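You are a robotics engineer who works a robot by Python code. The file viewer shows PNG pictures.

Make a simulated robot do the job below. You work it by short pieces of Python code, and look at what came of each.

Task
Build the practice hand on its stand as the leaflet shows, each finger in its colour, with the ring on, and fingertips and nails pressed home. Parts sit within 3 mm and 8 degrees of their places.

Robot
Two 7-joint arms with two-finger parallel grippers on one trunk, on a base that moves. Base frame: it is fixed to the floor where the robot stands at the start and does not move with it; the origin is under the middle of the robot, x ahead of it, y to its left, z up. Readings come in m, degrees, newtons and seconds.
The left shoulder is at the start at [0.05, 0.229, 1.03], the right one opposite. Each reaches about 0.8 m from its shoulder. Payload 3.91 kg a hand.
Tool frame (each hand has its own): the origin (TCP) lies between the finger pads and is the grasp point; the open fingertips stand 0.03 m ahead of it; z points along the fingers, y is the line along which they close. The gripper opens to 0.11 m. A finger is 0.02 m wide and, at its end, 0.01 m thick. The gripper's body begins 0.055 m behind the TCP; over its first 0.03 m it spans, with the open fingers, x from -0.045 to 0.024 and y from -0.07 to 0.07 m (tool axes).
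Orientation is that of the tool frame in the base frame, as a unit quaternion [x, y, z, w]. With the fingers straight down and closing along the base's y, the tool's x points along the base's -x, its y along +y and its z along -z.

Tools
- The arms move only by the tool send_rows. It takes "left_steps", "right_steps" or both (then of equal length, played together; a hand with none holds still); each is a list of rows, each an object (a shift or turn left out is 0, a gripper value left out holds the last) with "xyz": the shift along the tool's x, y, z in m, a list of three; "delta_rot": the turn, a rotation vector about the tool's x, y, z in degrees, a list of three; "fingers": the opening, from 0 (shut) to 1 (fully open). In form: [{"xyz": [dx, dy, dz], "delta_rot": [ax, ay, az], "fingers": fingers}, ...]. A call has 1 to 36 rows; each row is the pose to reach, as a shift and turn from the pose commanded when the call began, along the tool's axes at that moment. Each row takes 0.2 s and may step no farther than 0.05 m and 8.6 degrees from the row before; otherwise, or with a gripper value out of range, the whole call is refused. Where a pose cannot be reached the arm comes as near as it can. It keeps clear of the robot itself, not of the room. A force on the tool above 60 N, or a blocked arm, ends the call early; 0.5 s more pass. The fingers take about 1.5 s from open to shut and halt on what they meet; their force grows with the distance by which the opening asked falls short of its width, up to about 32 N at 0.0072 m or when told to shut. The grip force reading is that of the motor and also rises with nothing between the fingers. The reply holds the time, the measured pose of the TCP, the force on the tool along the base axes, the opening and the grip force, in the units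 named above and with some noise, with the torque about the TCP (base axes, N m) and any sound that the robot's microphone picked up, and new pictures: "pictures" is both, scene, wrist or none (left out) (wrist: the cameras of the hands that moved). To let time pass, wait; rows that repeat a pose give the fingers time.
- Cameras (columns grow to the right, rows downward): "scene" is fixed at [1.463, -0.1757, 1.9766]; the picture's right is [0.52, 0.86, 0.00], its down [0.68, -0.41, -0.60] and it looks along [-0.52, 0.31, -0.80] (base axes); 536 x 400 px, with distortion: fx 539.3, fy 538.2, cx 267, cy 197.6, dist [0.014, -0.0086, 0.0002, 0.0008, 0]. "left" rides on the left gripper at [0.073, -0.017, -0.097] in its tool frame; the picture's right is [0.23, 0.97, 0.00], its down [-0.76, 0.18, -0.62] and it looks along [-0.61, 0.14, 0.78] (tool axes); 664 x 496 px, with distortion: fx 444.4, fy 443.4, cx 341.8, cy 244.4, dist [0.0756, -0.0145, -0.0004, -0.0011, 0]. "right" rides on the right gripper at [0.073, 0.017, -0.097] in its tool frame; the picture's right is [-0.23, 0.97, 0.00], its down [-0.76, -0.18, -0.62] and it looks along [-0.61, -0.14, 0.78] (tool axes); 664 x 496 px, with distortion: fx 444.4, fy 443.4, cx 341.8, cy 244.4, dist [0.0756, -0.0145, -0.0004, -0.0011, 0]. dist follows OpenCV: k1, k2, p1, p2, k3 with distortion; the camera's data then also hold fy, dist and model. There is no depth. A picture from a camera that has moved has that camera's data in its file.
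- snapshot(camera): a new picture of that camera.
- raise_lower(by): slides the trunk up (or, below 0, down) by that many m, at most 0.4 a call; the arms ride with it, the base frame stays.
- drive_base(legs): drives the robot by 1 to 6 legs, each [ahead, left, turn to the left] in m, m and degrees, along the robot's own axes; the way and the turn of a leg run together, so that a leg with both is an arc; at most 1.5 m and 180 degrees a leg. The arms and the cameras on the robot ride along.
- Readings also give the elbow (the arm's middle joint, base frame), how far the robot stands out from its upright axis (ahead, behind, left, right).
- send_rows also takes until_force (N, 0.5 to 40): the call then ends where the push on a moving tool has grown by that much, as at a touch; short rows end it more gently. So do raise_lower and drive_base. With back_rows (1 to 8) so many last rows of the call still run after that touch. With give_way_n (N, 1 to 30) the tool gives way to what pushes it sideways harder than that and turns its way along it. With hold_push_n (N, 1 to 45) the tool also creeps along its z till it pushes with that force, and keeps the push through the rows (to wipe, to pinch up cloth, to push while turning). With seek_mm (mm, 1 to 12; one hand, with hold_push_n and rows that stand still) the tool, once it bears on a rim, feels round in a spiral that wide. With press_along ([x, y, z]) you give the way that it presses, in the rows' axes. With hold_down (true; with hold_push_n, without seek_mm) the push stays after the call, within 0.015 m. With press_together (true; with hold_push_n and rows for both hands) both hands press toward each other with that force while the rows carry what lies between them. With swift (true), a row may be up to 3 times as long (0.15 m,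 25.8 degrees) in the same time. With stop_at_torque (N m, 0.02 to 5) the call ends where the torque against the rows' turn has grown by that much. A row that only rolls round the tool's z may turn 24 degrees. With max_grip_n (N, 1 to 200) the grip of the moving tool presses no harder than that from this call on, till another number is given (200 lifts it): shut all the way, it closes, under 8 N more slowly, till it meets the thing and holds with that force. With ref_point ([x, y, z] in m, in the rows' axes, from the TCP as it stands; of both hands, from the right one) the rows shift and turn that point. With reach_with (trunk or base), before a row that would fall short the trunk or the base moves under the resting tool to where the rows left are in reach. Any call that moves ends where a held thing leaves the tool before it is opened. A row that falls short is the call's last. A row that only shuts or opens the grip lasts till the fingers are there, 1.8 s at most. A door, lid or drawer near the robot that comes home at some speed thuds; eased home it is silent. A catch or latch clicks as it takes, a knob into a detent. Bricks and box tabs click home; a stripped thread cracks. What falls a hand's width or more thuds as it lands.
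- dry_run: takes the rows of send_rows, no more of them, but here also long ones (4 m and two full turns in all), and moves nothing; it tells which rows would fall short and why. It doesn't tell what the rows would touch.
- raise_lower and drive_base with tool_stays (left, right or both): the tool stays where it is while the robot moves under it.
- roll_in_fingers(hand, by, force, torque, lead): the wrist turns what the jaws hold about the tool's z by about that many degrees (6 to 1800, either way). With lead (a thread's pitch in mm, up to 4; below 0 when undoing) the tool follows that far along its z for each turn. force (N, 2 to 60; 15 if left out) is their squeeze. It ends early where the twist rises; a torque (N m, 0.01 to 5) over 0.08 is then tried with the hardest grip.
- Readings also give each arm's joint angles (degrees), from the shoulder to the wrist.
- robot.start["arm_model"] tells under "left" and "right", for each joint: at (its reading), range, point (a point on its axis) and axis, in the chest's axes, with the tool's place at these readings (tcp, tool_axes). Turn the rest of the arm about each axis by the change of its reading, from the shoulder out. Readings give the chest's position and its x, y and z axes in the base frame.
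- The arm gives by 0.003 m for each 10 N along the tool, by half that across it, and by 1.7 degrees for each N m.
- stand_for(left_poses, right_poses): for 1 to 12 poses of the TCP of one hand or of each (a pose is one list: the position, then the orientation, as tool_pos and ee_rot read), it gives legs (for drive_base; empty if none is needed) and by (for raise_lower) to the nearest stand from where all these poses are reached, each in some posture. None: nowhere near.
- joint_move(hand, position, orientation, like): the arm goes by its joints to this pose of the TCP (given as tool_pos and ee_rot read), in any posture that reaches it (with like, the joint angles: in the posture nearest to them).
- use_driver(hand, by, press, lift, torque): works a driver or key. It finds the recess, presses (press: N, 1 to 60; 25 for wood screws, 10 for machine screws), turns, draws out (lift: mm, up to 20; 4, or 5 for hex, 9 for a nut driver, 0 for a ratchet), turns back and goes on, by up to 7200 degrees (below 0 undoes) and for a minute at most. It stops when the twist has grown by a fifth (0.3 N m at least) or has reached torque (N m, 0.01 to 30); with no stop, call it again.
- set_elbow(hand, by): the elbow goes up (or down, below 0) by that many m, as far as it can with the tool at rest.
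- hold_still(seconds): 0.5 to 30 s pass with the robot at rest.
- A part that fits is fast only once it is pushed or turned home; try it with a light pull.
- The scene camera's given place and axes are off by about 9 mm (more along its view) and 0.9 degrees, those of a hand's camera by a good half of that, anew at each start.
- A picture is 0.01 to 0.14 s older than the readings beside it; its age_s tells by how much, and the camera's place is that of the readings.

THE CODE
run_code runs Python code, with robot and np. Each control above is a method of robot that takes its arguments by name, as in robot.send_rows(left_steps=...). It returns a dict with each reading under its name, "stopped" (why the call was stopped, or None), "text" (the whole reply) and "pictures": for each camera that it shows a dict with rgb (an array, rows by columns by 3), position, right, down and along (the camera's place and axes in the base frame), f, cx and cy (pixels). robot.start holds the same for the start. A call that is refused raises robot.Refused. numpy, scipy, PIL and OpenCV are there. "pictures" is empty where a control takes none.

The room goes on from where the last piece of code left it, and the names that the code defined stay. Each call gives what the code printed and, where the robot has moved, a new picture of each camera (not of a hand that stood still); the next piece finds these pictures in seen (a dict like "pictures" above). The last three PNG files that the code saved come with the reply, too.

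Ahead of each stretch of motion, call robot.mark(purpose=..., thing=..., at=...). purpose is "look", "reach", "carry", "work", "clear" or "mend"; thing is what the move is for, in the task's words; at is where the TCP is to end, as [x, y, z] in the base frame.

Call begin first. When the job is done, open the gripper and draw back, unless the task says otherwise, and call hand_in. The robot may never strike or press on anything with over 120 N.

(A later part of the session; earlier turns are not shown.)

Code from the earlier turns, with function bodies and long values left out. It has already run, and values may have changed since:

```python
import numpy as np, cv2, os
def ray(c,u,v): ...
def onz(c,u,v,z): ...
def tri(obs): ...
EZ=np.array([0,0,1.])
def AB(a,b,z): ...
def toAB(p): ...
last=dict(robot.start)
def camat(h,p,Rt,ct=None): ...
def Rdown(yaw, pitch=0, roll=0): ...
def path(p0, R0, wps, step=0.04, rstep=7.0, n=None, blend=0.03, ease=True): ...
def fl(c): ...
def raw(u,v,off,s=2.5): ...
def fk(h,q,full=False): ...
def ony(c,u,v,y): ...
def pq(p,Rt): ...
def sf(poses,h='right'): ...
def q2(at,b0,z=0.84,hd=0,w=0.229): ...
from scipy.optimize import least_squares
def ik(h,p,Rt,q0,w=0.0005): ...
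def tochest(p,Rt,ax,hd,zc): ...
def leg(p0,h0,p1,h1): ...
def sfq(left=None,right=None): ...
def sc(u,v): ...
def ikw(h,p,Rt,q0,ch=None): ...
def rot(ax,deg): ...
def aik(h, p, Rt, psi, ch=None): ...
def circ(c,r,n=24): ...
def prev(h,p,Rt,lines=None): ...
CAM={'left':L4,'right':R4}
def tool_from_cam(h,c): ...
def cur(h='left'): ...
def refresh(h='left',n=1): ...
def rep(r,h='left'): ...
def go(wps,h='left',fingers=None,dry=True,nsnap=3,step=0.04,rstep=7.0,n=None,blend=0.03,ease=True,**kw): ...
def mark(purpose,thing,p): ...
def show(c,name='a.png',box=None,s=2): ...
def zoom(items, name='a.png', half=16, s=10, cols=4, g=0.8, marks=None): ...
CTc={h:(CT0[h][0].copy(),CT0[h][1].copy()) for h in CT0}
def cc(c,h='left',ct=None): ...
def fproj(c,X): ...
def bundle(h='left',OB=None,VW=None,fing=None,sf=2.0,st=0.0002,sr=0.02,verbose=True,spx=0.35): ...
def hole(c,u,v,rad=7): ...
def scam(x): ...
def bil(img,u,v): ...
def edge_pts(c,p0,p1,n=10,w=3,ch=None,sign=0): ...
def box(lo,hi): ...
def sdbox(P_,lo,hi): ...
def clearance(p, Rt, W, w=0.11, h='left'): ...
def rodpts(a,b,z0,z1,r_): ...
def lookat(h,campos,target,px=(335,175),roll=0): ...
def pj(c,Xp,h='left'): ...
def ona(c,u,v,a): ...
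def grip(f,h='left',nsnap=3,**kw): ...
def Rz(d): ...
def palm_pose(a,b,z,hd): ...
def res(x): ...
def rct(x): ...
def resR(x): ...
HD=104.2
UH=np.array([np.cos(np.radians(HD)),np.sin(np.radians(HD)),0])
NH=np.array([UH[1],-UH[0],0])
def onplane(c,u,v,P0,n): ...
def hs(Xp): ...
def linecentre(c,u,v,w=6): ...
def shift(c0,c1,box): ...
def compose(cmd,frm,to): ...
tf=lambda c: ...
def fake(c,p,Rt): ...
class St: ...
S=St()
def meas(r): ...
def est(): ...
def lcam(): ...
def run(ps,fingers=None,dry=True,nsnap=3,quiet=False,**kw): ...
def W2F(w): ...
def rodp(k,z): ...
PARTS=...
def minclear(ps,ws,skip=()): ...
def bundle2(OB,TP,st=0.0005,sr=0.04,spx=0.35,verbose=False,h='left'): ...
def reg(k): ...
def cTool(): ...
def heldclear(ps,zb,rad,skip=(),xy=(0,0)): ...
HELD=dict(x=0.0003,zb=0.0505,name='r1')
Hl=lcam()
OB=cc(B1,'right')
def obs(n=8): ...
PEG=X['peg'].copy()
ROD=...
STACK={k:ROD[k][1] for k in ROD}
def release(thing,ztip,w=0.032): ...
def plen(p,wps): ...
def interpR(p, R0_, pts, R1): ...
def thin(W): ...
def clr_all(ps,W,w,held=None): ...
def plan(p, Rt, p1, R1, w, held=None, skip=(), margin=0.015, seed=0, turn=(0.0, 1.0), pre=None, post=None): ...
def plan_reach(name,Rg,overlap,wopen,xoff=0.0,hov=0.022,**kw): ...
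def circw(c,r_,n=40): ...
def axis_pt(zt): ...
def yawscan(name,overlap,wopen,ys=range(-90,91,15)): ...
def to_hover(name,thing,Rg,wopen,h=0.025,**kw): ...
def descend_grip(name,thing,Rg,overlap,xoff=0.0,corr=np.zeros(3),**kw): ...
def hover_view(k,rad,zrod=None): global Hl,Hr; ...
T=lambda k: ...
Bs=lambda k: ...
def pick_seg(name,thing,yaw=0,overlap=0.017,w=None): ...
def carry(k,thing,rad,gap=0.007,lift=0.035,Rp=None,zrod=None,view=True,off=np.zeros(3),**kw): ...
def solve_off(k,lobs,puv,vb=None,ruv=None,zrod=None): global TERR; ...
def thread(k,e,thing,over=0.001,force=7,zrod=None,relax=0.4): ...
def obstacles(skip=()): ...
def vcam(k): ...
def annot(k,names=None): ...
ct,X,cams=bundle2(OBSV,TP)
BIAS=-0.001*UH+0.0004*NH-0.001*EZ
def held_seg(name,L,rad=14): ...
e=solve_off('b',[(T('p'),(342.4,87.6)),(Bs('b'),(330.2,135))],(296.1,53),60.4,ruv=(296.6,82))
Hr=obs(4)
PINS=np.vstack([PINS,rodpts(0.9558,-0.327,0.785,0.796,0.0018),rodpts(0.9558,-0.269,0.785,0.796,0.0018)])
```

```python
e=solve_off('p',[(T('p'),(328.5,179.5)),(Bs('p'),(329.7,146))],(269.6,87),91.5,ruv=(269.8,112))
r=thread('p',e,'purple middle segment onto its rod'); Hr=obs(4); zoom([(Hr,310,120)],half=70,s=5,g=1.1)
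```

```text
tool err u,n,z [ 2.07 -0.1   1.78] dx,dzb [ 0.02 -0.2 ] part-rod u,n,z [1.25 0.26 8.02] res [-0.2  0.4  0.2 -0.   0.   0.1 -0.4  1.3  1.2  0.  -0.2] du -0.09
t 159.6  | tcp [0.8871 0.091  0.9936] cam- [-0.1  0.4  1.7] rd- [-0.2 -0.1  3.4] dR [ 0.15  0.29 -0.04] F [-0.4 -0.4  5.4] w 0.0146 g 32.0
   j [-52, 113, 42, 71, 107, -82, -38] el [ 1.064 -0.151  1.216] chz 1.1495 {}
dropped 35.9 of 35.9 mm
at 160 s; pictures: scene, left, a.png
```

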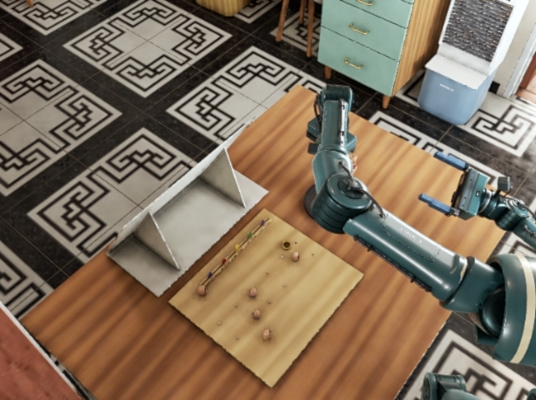

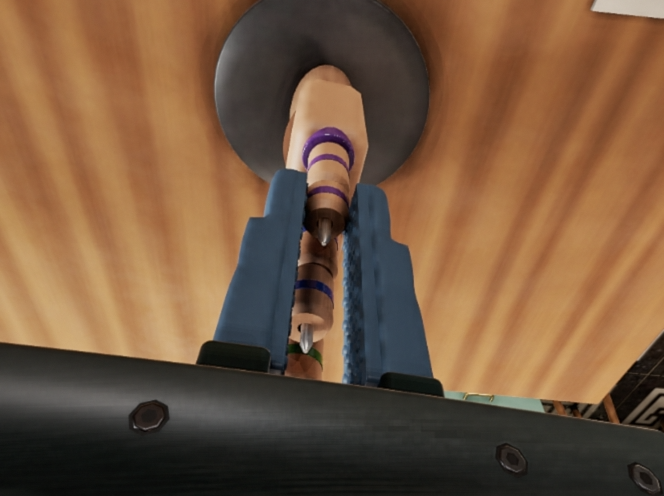

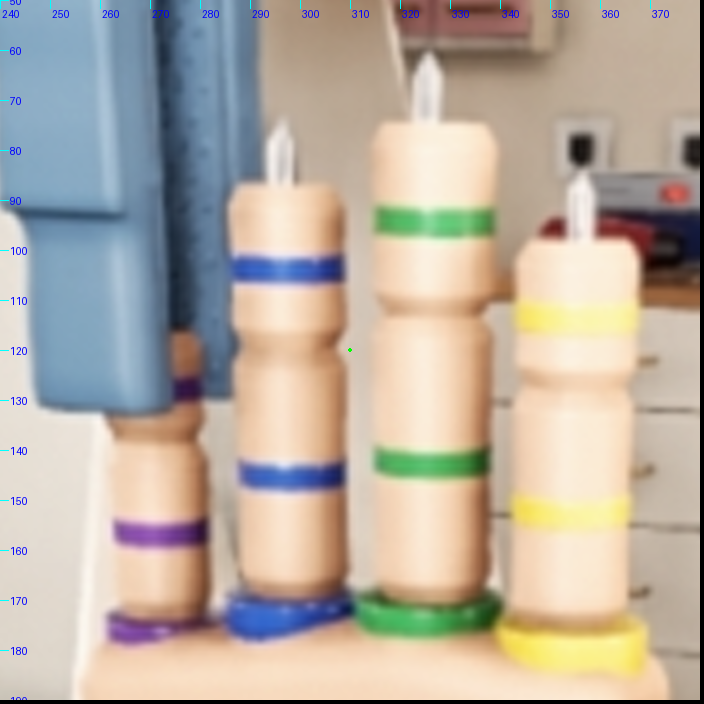

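```python
r=release('purple middle segment',ROD['p'][2]+0.012); STACK['p']=0.977
Hr=obs(6)
for k,uv in dict(p=(270.3,116),b=(297,86.6),g=(325.4,74),y=(355.4,97.6)).items(): print(k,hs(onplane(OB,*uv,PEG,NH))*1000)
Gy2=vcam('Gy2')
def ringL(c,cen,ro,ri,z0,z1): return [fproj(c,circw(np.r_[cen[:2],z1],ro)),fproj(c,circw(np.r_[cen[:2],z1],ri)),fproj(c,circw(np.r_[cen[:2],z0],ro))]
cen=AB(0.8886,-0.06,0)
zoom([(Gy2,610,80,[],ringL(Gy2,cen,0.012,0.010,0.789,0.797)),(cams['A9'],589,296,[],ringL(cams['A9'],cen,0.012,0.010,0.789,0.797))],half=56,s=6)
zoom([(cams['A1'],586,162,[],ringL(cams['A1'],cen,0.012,0.010,0.789,0.797)),(cams['A2'],259,192,[],ringL(cams['A2'],cen,0.012,0.010,0.789,0.797))],half=28,s=12,name='b.png')
```

```text
t 161.7  | tcp [0.8872 0.091  1.0288] cam- [ 1.2 -0.  -0.3] rd- [ 0.2 -0.2  0.6] dR [ 0.18  0.18 -0.11] F [-0.3 -0.1 -0.8] w 0.0317 g 0.1
p [-35.4327   0.     976.7975]
b [-10.6096   0.     999.082 ]
g [  13.0479    0.     1008.1458]
y [ 36.737   -0.     993.0399]
at 162 s; pictures: scene, left, a.png, b.png
```

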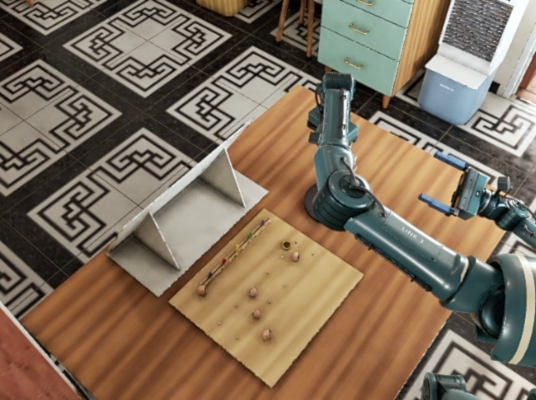

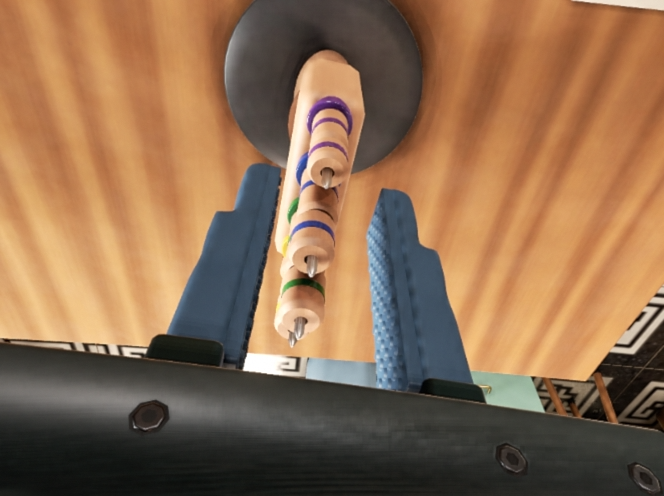

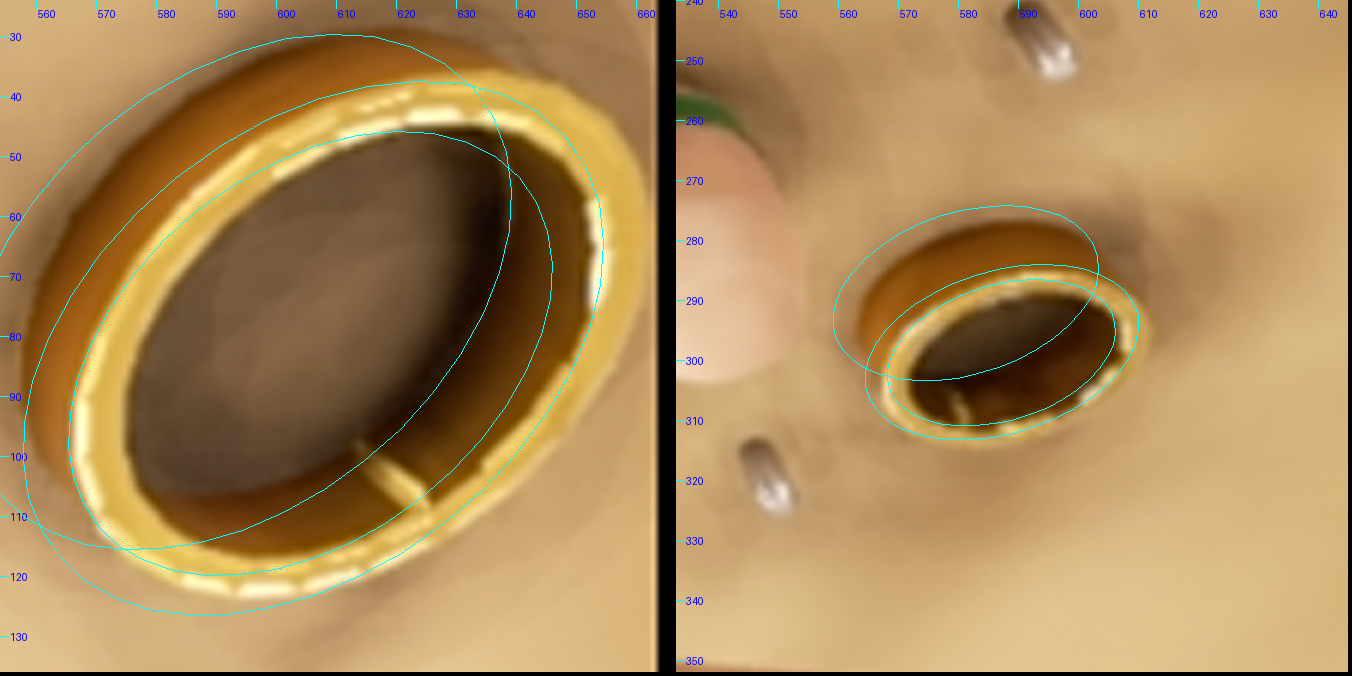

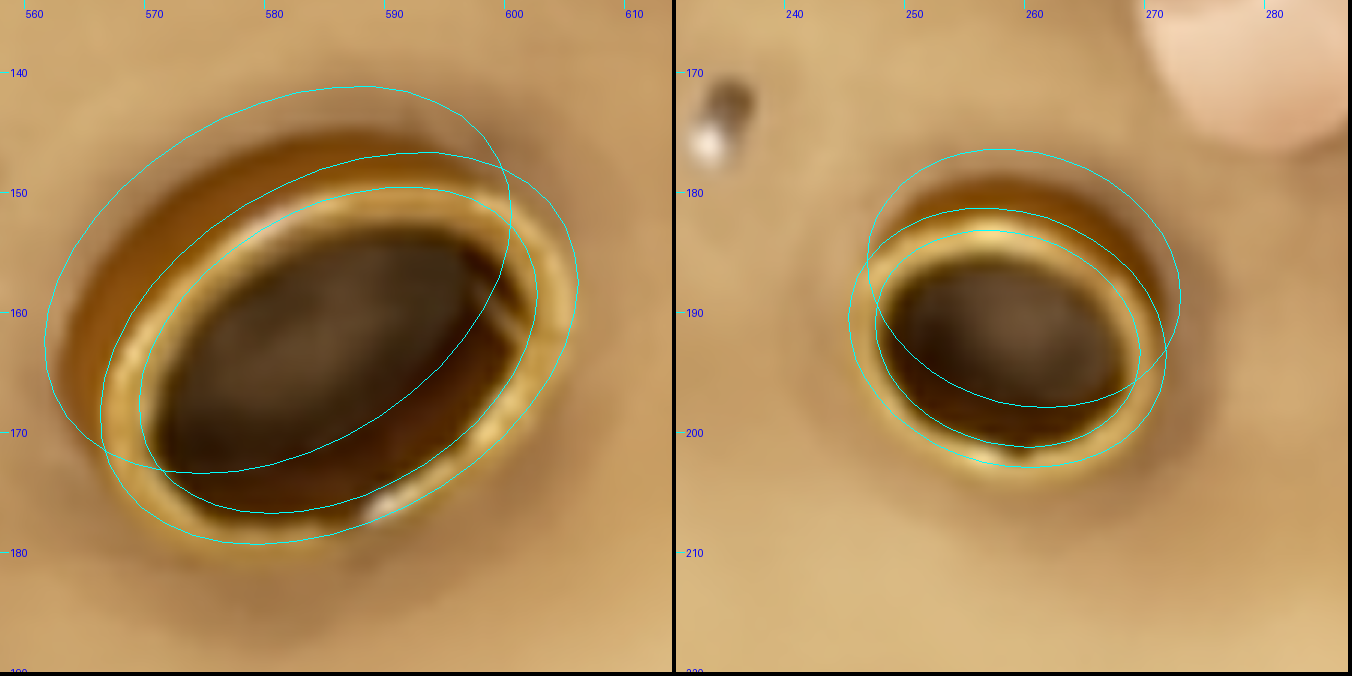

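```python
def rim(c,u,v,rmax):
    g=c['rgb'].astype(np.float32)[...,:2].mean(2); out=[]
    for t in np.linspace(0,2*np.pi,40,endpoint=False):
        rs=np.arange(rmax*0.3,rmax,0.1); pr=bil(g,u+rs*np.cos(t),v+rs*np.sin(t)); k=np.argmax(pr>0.5*(pr.max()+pr[:pr.argmax()+1].min())+0*pr) if True else 0
        km=pr.argmax(); lo=pr[:km+1].argmin(); seg=pr[lo:km+1]; k=lo+np.argmax(seg>0.5*(seg.min()+seg.max())); out.append((u+rs[k]*np.cos(t),v+rs[k]*np.sin(t)))
    return np.array(out)
RV=[(Gy2,rim(Gy2,613,80,52)),(cams['A9'],rim(cams['A9'],589,300,24)),(cams['A1'],rim(cams['A1'],586,165,21)),(cams['A2'],rim(cams['A2'],258,193,14))]
def f(x):
    out=[]
    for c,pts in RV:
        w=np.array([toAB(onz(c,*q,x[2]*1e-3)) for q in pts])*1000; out.append(np.hypot(w[:,0]-x[0],w[:,1]-x[1])-x[3])
    return np.concatenate(out)
s=least_squares(f,[888,-60,797,9.7],loss='soft_l1',f_scale=0.2); print(s.x,np.abs(s.fun).reshape(4,-1).mean(1)); RG=s.x*1e-3
cen=AB(RG[0],RG[1],0)
zoom([(Gy2,610,80,RV[0][1],ringL(Gy2,cen,RG[3]+0.002,RG[3],RG[2]-0.007,RG[2])),(cams['A9'],589,296,RV[1][1],ringL(cams['A9'],cen,RG[3]+0.002,RG[3],RG[2]-0.007,RG[2]))],half=56,s=6)
# tray height from pin feet
print('tray z', toAB(X['trayc']), [ (n,toAB(X[n])) for n in('pin1','pin2','pin3')])
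```

```text
[887.4375 -59.6749 797.3482   9.3855] [0.4152 0.2648 0.2171 0.181 ]
tray z [ 0.7654 -0.0029  0.7894] [('pin1', array([ 0.9551, -0.0367,  0.7968])), ('pin2', array([ 0.9001, -0.0368,  0.7963])), ('pin3', array([ 0.9005, -0.095 ,  0.7967]))]
at 162 s; pictures: a.png
```

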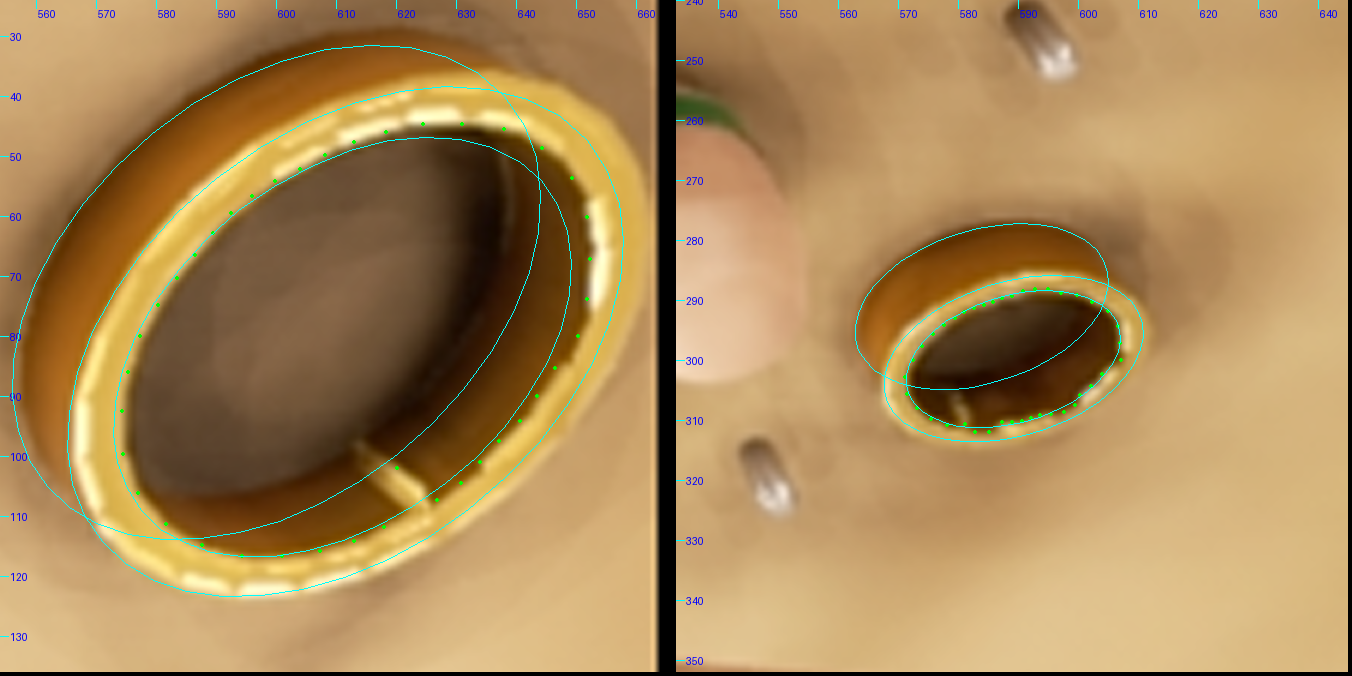

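```python
STACK.update(p=0.9768,b=0.9991,g=1.0081,y=0.993)
PARTS['ring']=np.array([RG[0],RG[1],RG[2]]); PARTS['tg']=np.array([0.929,-0.0765,0.815])
yawscan('ring',0.0055,0.032,range(-45,46,15))
def to_hover(name,thing,Rg,wopen=None,h=0.025,xoff=0,**kw):
    a,b,z=PARTS[name]; top=AB(a,b,z+h+0.03)-Rg@[xoff,0,0]; p,Rt=est(); w=wopen or last['left_gripper_width']
    wps=plan(p,Rt,top+0.015*EZ,Rg,w,margin=0.028,**kw)+[(top+0.003*EZ,Rg)]; ps=path(p,Rt,wps,step=0.04,blend=0.03)+[(top,Rg)]
    print('rows',len(ps),'clear',(clr_all(ps,obstacles(),w)*1000).round(0))
    mark('reach',thing,top); return run(ps,fingers=None if wopen is None else W2F(wopen),nsnap=5)
Rg=Rdown(HD+15); r=to_hover('ring','ring',Rg,h=0.012); reg('A11'); A11=lcam()
q=fproj(A11,AB(*PARTS['ring']))[0]; print(q,[fproj(A11,X[n])[0] for n in('pin1','pin2','pin3')])
zoom([(A11,*q,[q],ringL(A11,cen,RG[3]+0.002,RG[3],RG[2]-0.007,RG[2]))],half=60,s=6)
```

```text
ring {-45: 4, -30: 3, -15: 4, 0: 2, 15: 5, 30: 3, 45: -1}
plan length 0.232 (straight 0.231) violation 0.0 mm, ends 14 13
rows 9 clear [15. 27. 41. 39. 52. 49. 15.  6.  6.]
t 163.9  | tcp [ 0.8875 -0.0597  0.8393] cam- [ 1.5  0.5 -0.3] rd- [-0.2 -0.3 -1.1] dR [ 0.26  0.06 -0.15] F [0.4 0.2 0.3] w 0.0317 g 0.2
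   j [-47, 88, 26, 80, 92, -69, -32] el [ 1.092 -0.257  1.133] chz 1.1481 {}
[327.4175 184.2112] [array([121.627 , 170.5474]), array([274.9675, 219.4054]), array([329.2887,  75.8339])]
at 164 s; pictures: scene, left, a.png
```

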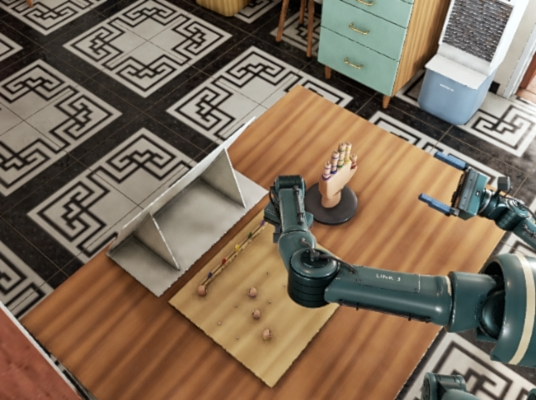

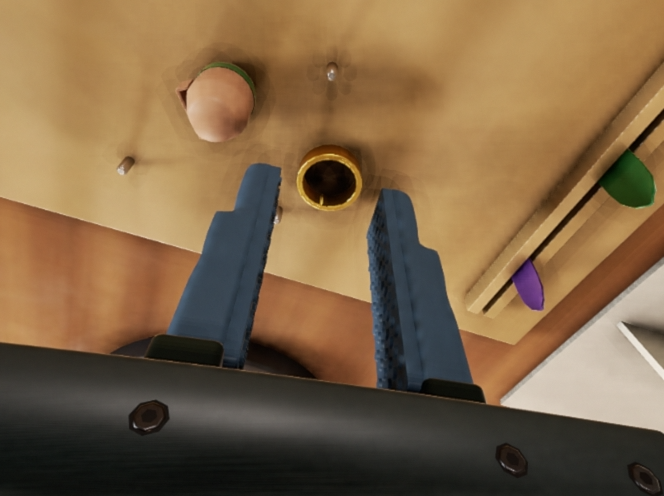

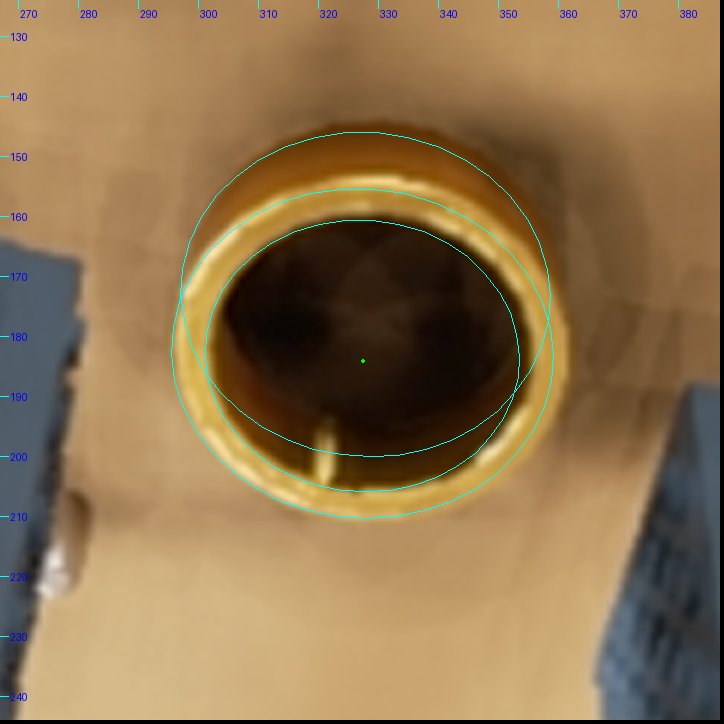

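```python
def pnp_shift(obsl,sig=1.0):
    Rt=tf(CAM['left'])[1]
    f=lambda x:np.concatenate([(fproj(camat('left',S.p+x*1e-3,Rt,CTc['left']),Xp)[0]-uv)/sig for Xp,uv in obsl]+[x/1.5])
    s=least_squares(f,np.zeros(3)); print('tool err ab',toAB(s.x).round(2),'res',s.fun.round(1)); return s.x*1e-3
rp=rim(A11,329,183,31); el=cv2.fitEllipse(rp.astype(np.float32)); print(el)
d=pnp_shift([(X['pin1'],(121.3,170.8)),(X['pin3'],(330.5,75.5)),(X['pin2'],(276,219.3)),(X['trayc'],(515,345)),(AB(*PARTS['ring']),(328.8,183.3))])
tgt=AB(RG[0],RG[1],0.7915+0.03)-d
ps=[(tgt+h_*EZ,Rg) for h_ in(0.012,0.007,0.003,0)]
mark('reach','ring',tgt); r=run(ps,until_force=4,quiet=True); r=run([est()],fingers=0,nsnap=4)
G=cTool(); zoom([(G,328,195)],half=70,s=6)
```

```text
((328.83349609375, 182.1707763671875), (45.608421325683594, 53.64717102050781), 95.96074676513672)
tool err ab [ 0.26  0.74 -0.92] res [ 0.3 -0.4  0.4 -0.6 -0.1  0.3 -1.   0.1 -0.   0.9 -0.   0.5 -0.6]
t 165.0  | tcp [ 0.8872 -0.0604  0.8224] cam- [-1.   0.3 -0.6] rd- [-0.7 -1.1 -0.6] dR [ 0.24 -0.01 -0.1 ] F [ 0.6 -0.   0.7] w 0.0317 g 0.0
t 165.8  | tcp [ 0.8872 -0.0604  0.8224] cam- [-1.   0.2 -0.5] rd- [-0.7 -1.1 -0.5] dR [ 0.24  0.01 -0.1 ] F [ 0.7 -0.5  0. ] w 0.022 g 31.6
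   j [-50, 91, 23, 78, 97, -64, -33] el [ 1.083 -0.248  1.141] chz 1.1481 {'left_mean force': [0.22, -0.11, -0.27]}
at 166 s; pictures: scene, left, a.png
```

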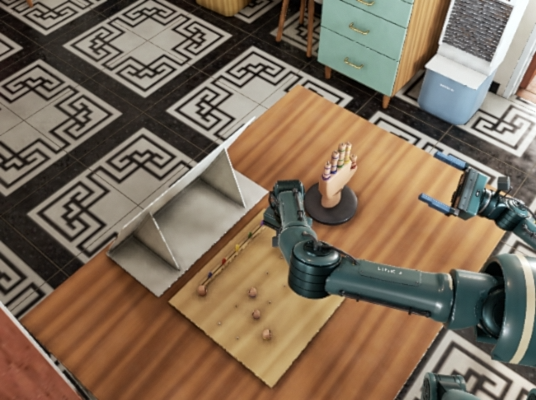

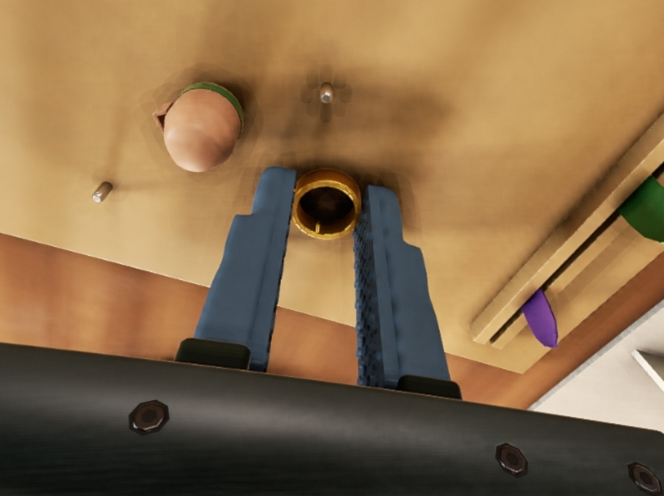

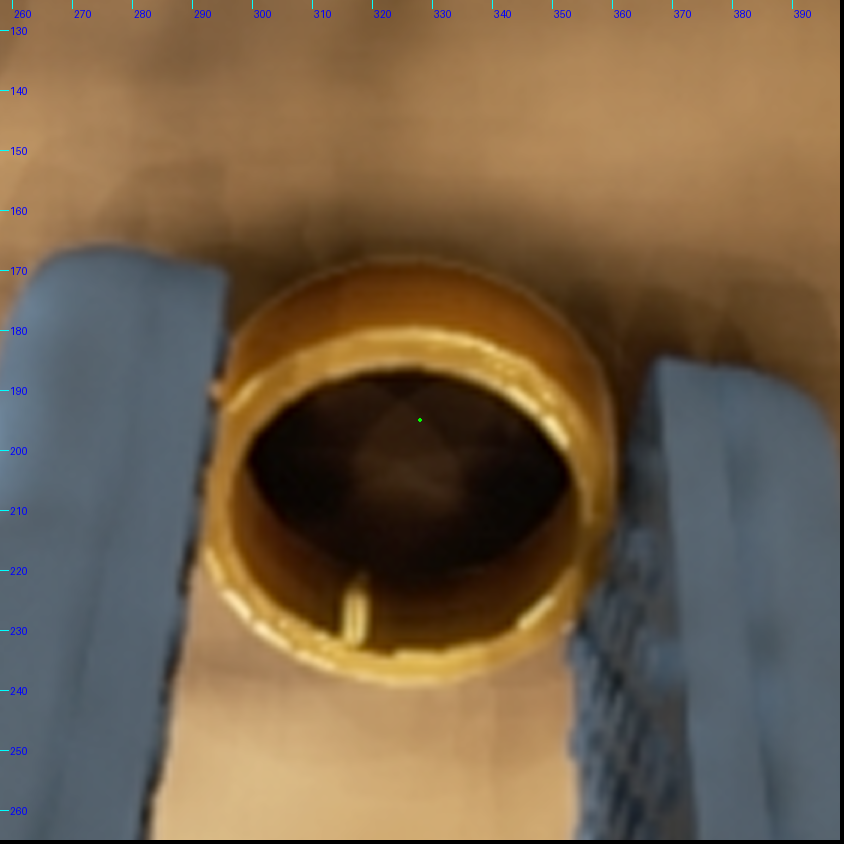

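```python
def ring_in_tool(zt_):
    G=cTool(); pts=rim(G,325.5,210,34); w=np.array([onz(G,*q,zt_) for q in pts])*1000
    s=least_squares(lambda x:np.hypot(w[:,0]-x[0],w[:,1]-x[1])-x[2],[0,0,9.4],loss='soft_l1',f_scale=0.15); print('ring in tool',s.x); return s.x*1e-3
zt_=0.8218-RG[2]; x=ring_in_tool(zt_)
HELD.update(x=x[0],y=x[1],zt=zt_,zb=zt_+0.007,name='ring')
r=carry('b','ring',0.0114,gap=0.004,lift=0.035,off=BIAS); x=ring_in_tool(zt_)
zoom([(Hl,328,160,[fproj(Hl,T('b'))[0],fproj(Hl,T('p'))[0],fproj(Hl,T('g'))[0]],[fproj(Hl,circw(Bs('b'),0.007))])],half=90,s=5,g=0.9)
```

```text
ring in tool [ 0.6214 -0.1823  9.38  ]
plan length 0.277 (straight 0.269) violation 0.0 mm, ends 18 16
rows 13 clear [ 8. 11. 39. 65. 52. 50. 39. 24. 26. 16. 10.  5.  2.]
t 168.7  | tcp [0.8899 0.1172 1.0429] cam- [-0.1  0.4 -1.3] rd- [-0.8 -0.4 -0.8] dR [0.1  0.2  0.19] F [-0.3  0.2  0.1] w 0.022 g 32.0
   j [-48, 120, 38, 66, 114, -85, -38] el [ 1.068 -0.125  1.246] chz 1.1481 {}
pred tips {'p': [343.0, 104.9], 'b': [327.1, 196.8], 'g': [313.0, 264.8], 'y': [304.4, 281.9], 'r': [302.5, 239.0]} 
pred bases {'p': [342.9, 94.2], 'b': [327.8, 182.7], 'g': [314.3, 248.2], 'y': [305.7, 267.4], 'r': [303.6, 228.8]}
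observer: rod tip pred [296.   72.8] part bottom pred [294.4  68.4]
ring in tool [-1.294  -1.0713  7.8028]
at 169 s; pictures: scene, left, b.png, a.png
```

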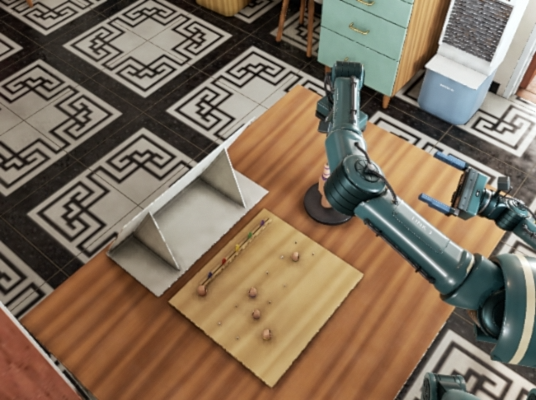

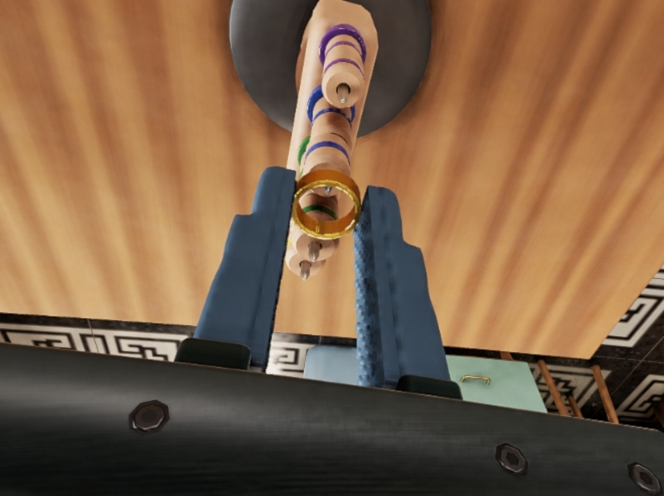

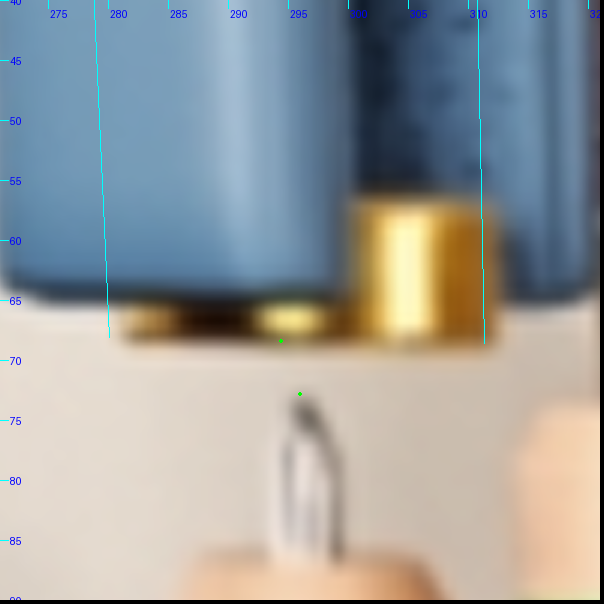

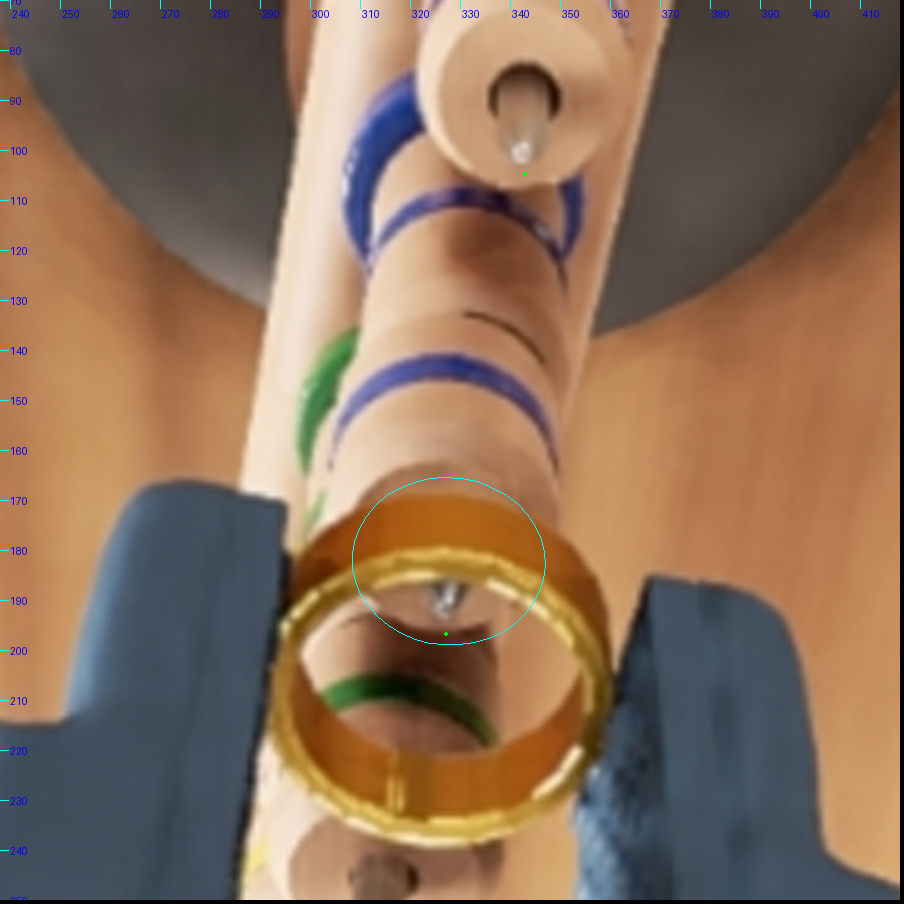

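```python
HELD['zb']=0.0322
e=solve_off('b',[(T('p'),(342.3,100.5)),(T('b'),(327.2,192)),(Bs('p'),(342.7,89.5))],(296.75,67),68.7,ruv=(296.6,82))
p,Rt=est(); d=-np.array([e[0],e[1],0]); drop=e[2]+ROD['b'][2]-0.9378-0.001; d2=d+0.3*TERR*[1,1,0]
w0=(p+d-0.004*EZ,Rt); wps=[(p+d-(e[2]+0.014)*EZ,Rt),(p+d2-drop*EZ,Rt)]
print('body clearance at the end',(clr_all([wps[-1]],obstacles(('b','palm')),0.022)*1000).round(1))
mark('carry','ring onto the blue finger',wps[-1][0])
r=run([w0]+path(*w0,wps,step=0.005,ease=False,blend=0),until_force=6); print('dropped %.1f of %.1f mm'%((p[2]-S.p[2])*1000,drop*1000))
Hr=obs(4); zoom([(Hr,310,120)],half=80,s=5,g=1.1)
```

```text
tool err u,n,z [ 1.32 -0.41  0.71] dx,dzb [-0.06  0.09] part-rod u,n,z [ 0.46 -0.11  2.82] res [ 0.4 -0.3 -0.4  0.4 -0.   0.2 -0.  -0.  -0.5  0.8  0.5 -0.1  0.1] du 0.27
body clearance at the end [6.]
t 170.1 STOP stopped in row 5 (left hand): the force on the tool changed by as much | tcp [0.8899 0.1167 1.0317] cam- [-1.2  0.7 -0.7] rd- [-0.9  0.2 -0.3] dR [0.04 0.4  0.28] F [0.  0.1 1. ] w 0.022 g 31.9
   j [-49, 120, 38, 67, 113, -84, -38] el [ 1.069 -0.123  1.242] chz 1.148 {}
dropped 11.2 of 72.5 mm
at 170 s; pictures: scene, left, a.png
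```

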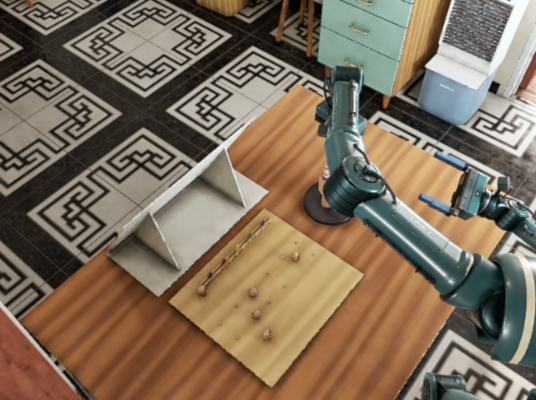

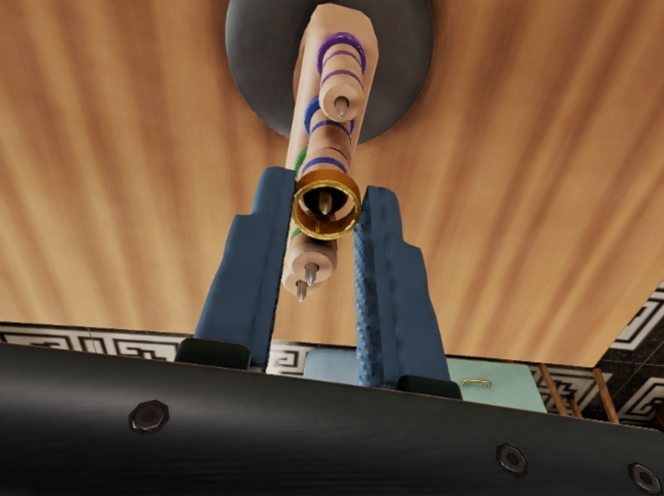

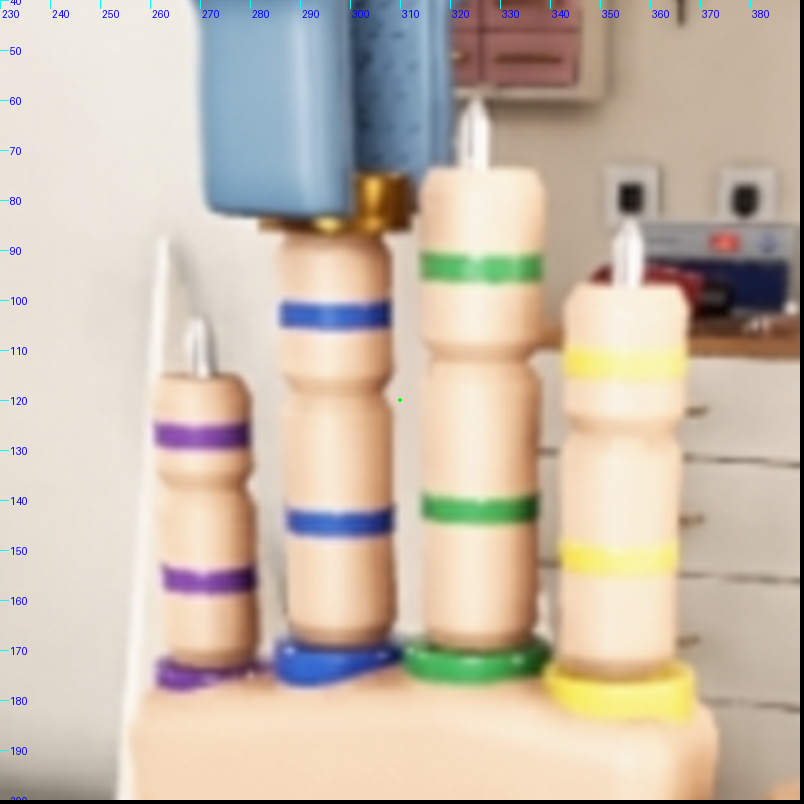

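```python
G=cTool(); zb=0.0322
Ls=[fproj(G,np.array([[HELD['x']+r_*np.cos(t),-0.00018+r_*np.sin(t),z] for t in np.linspace(0,6.29,50)])) for r_,z in((0.0094,0.0245),(0.0086,zb+0.0115),(0.0086,zb+0.0415))]
zoom([(G,326,175,[fproj(G,[HELD['x'],-0.00018,zb-0.0095])[0]],Ls)],half=72,s=7,g=0.7)
```

```text
at 170 s; pictures: a.png
```

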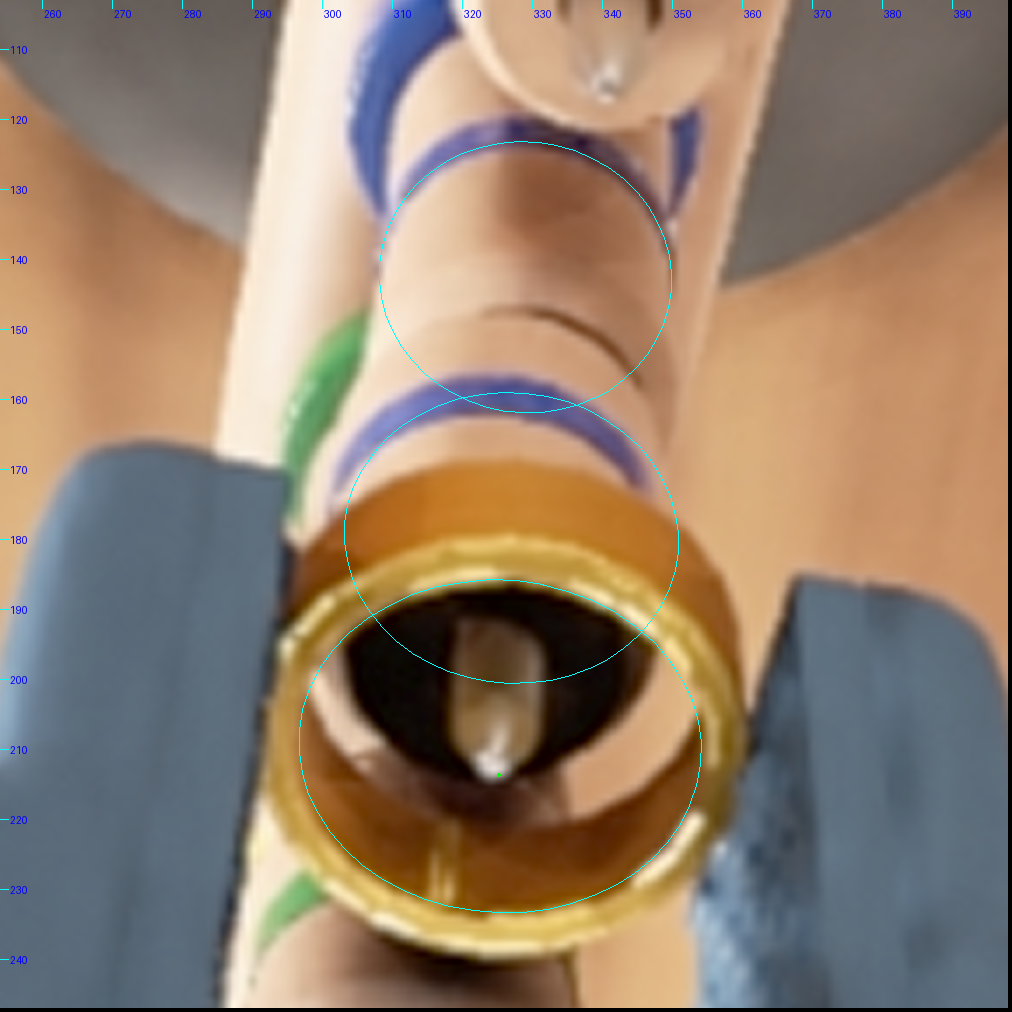

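```python
p,Rt=est(); zb0=0.9991; drop=zb0-0.9378-0.001
w0=(p+0.0007*NH+0.0001*UH+0.0003*EZ,Rt)
wps=[(p+0.0007*NH+0.0001*UH-0.006*EZ,Rt),(p-0.0001*NH+0.0002*UH-0.016*EZ,Rt),(p-0.0001*NH+0.0003*UH-drop*EZ,Rt)]
mark('carry','ring onto the blue finger',wps[-1][0])
r=run([w0]+path(*w0,wps,step=0.004,ease=False,blend=0),until_force=6); print('dropped %.1f of %.1f mm'%((p[2]-S.p[2])*1000,drop*1000))
Hr=obs(4); zoom([(Hr,310,120)],half=80,s=5,g=1.1)
```

```text
t 172.6 STOP stopped in row 10 (left hand): the force on the tool changed by as muc | tcp [0.8898 0.1169 1.0073] cam- [-1.1  0.5 -0.2] rd- [-1.1 -0.4  0.1] dR [-0.02  0.3   0.36] F [ 0.3  0.8 -0.2] w 0.022 g 32.2
   j [-51, 119, 37, 68, 113, -81, -38] el [ 1.066 -0.125  1.236] chz 1.148 {}
dropped 24.4 of 60.3 mm
at 173 s; pictures: scene, left, a.png
```

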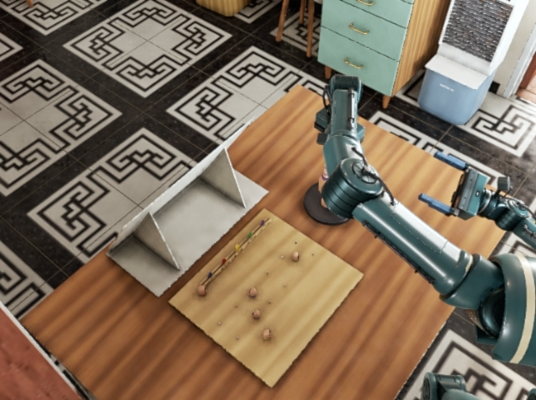

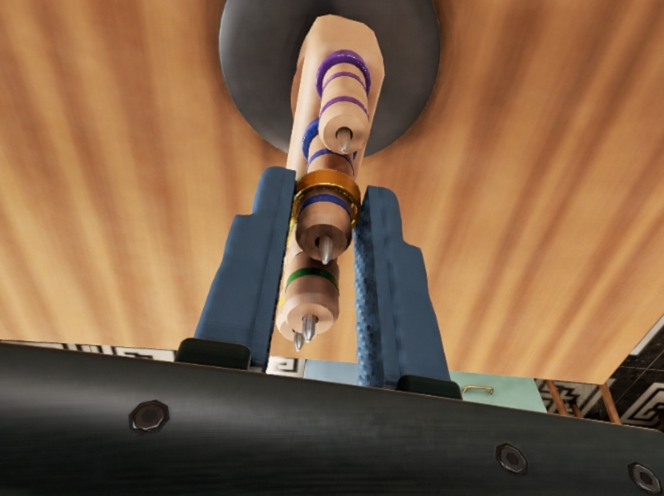

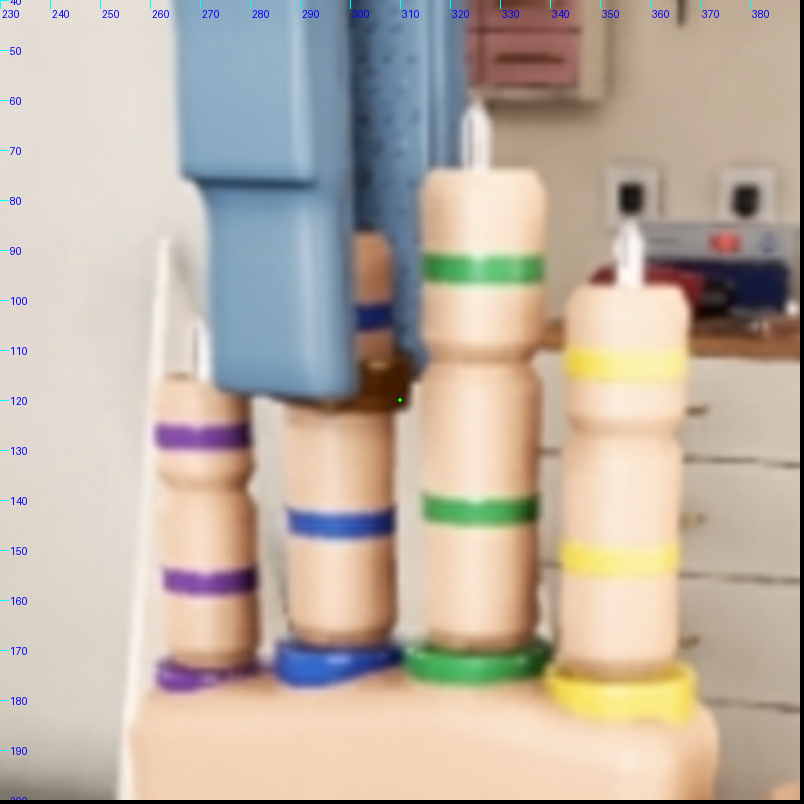

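```python
G=cTool(); zb=0.0322
def tcirc(r_,z,x=None,y=-0.00018): return fproj(G,np.array([[(HELD['x'] if x is None else x)+r_*np.cos(t),y+r_*np.sin(t),z] for t in np.linspace(0,6.29,50)]))
zoom([(G,326,180,[],[tcirc(0.0114,0.0245),tcirc(0.0114,zb),tcirc(0.0086,zb+0.0185),tcirc(0.012,zb+0.0382)])],half=72,s=7,g=0.7)
Hr=obs(10); zoom([(Hr,298,128)],half=30,s=12,g=1.0,name='b.png')
```

```text
at 173 s; pictures: a.png, b.png
```

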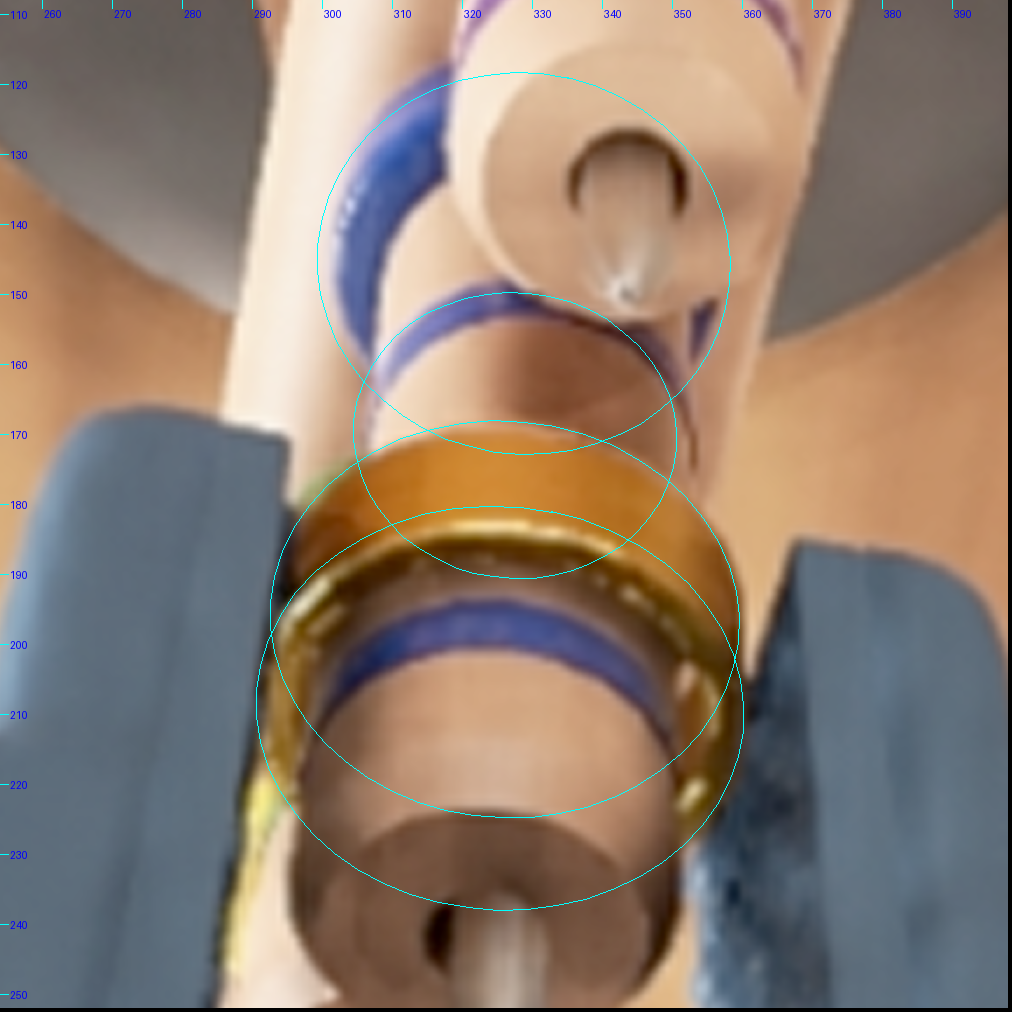

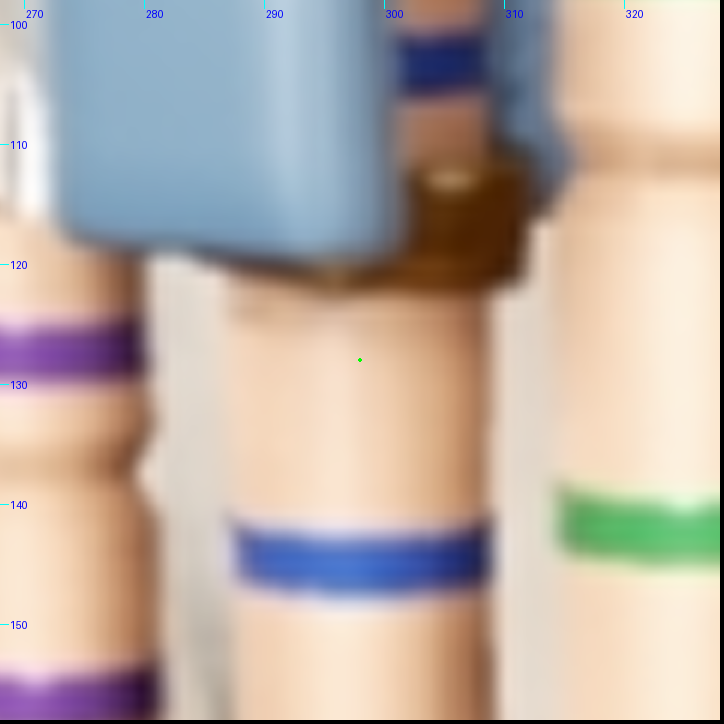

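```python
p,Rt=est(); drop=0.9747-0.9378-0.0015; d=-0.001*NH-0.0006*UH
w0=(p+d+0.0002*EZ,Rt)
wps=[(p+d-0.008*EZ,Rt),(p-0.0008*NH-0.0001*UH-drop*EZ,Rt)]
mark('carry','ring onto the blue finger',wps[-1][0])
r=run([w0]+path(*w0,wps,step=0.003,ease=False,blend=0),until_force=4); print('dropped %.1f of %.1f mm'%((p[2]-S.p[2])*1000,drop*1000))
Hr=obs(6); zoom([(Hr,310,130)],half=70,s=6,g=1.1)
```

```text
t 175.5  | tcp [0.889  0.1169 0.9719] cam- [-0.2  0.7 -0.3] rd- [-0.5 -1.1  0.1] dR [-0.01  0.31  0.16] F [ 0.2 -0.6 -0.5] w 0.022 g 32.2
   j [-56, 119, 37, 68, 113, -76, -38] el [ 1.066 -0.123  1.228] chz 1.1481 {}
dropped 35.5 of 35.4 mm
at 176 s; pictures: scene, left, a.png
```

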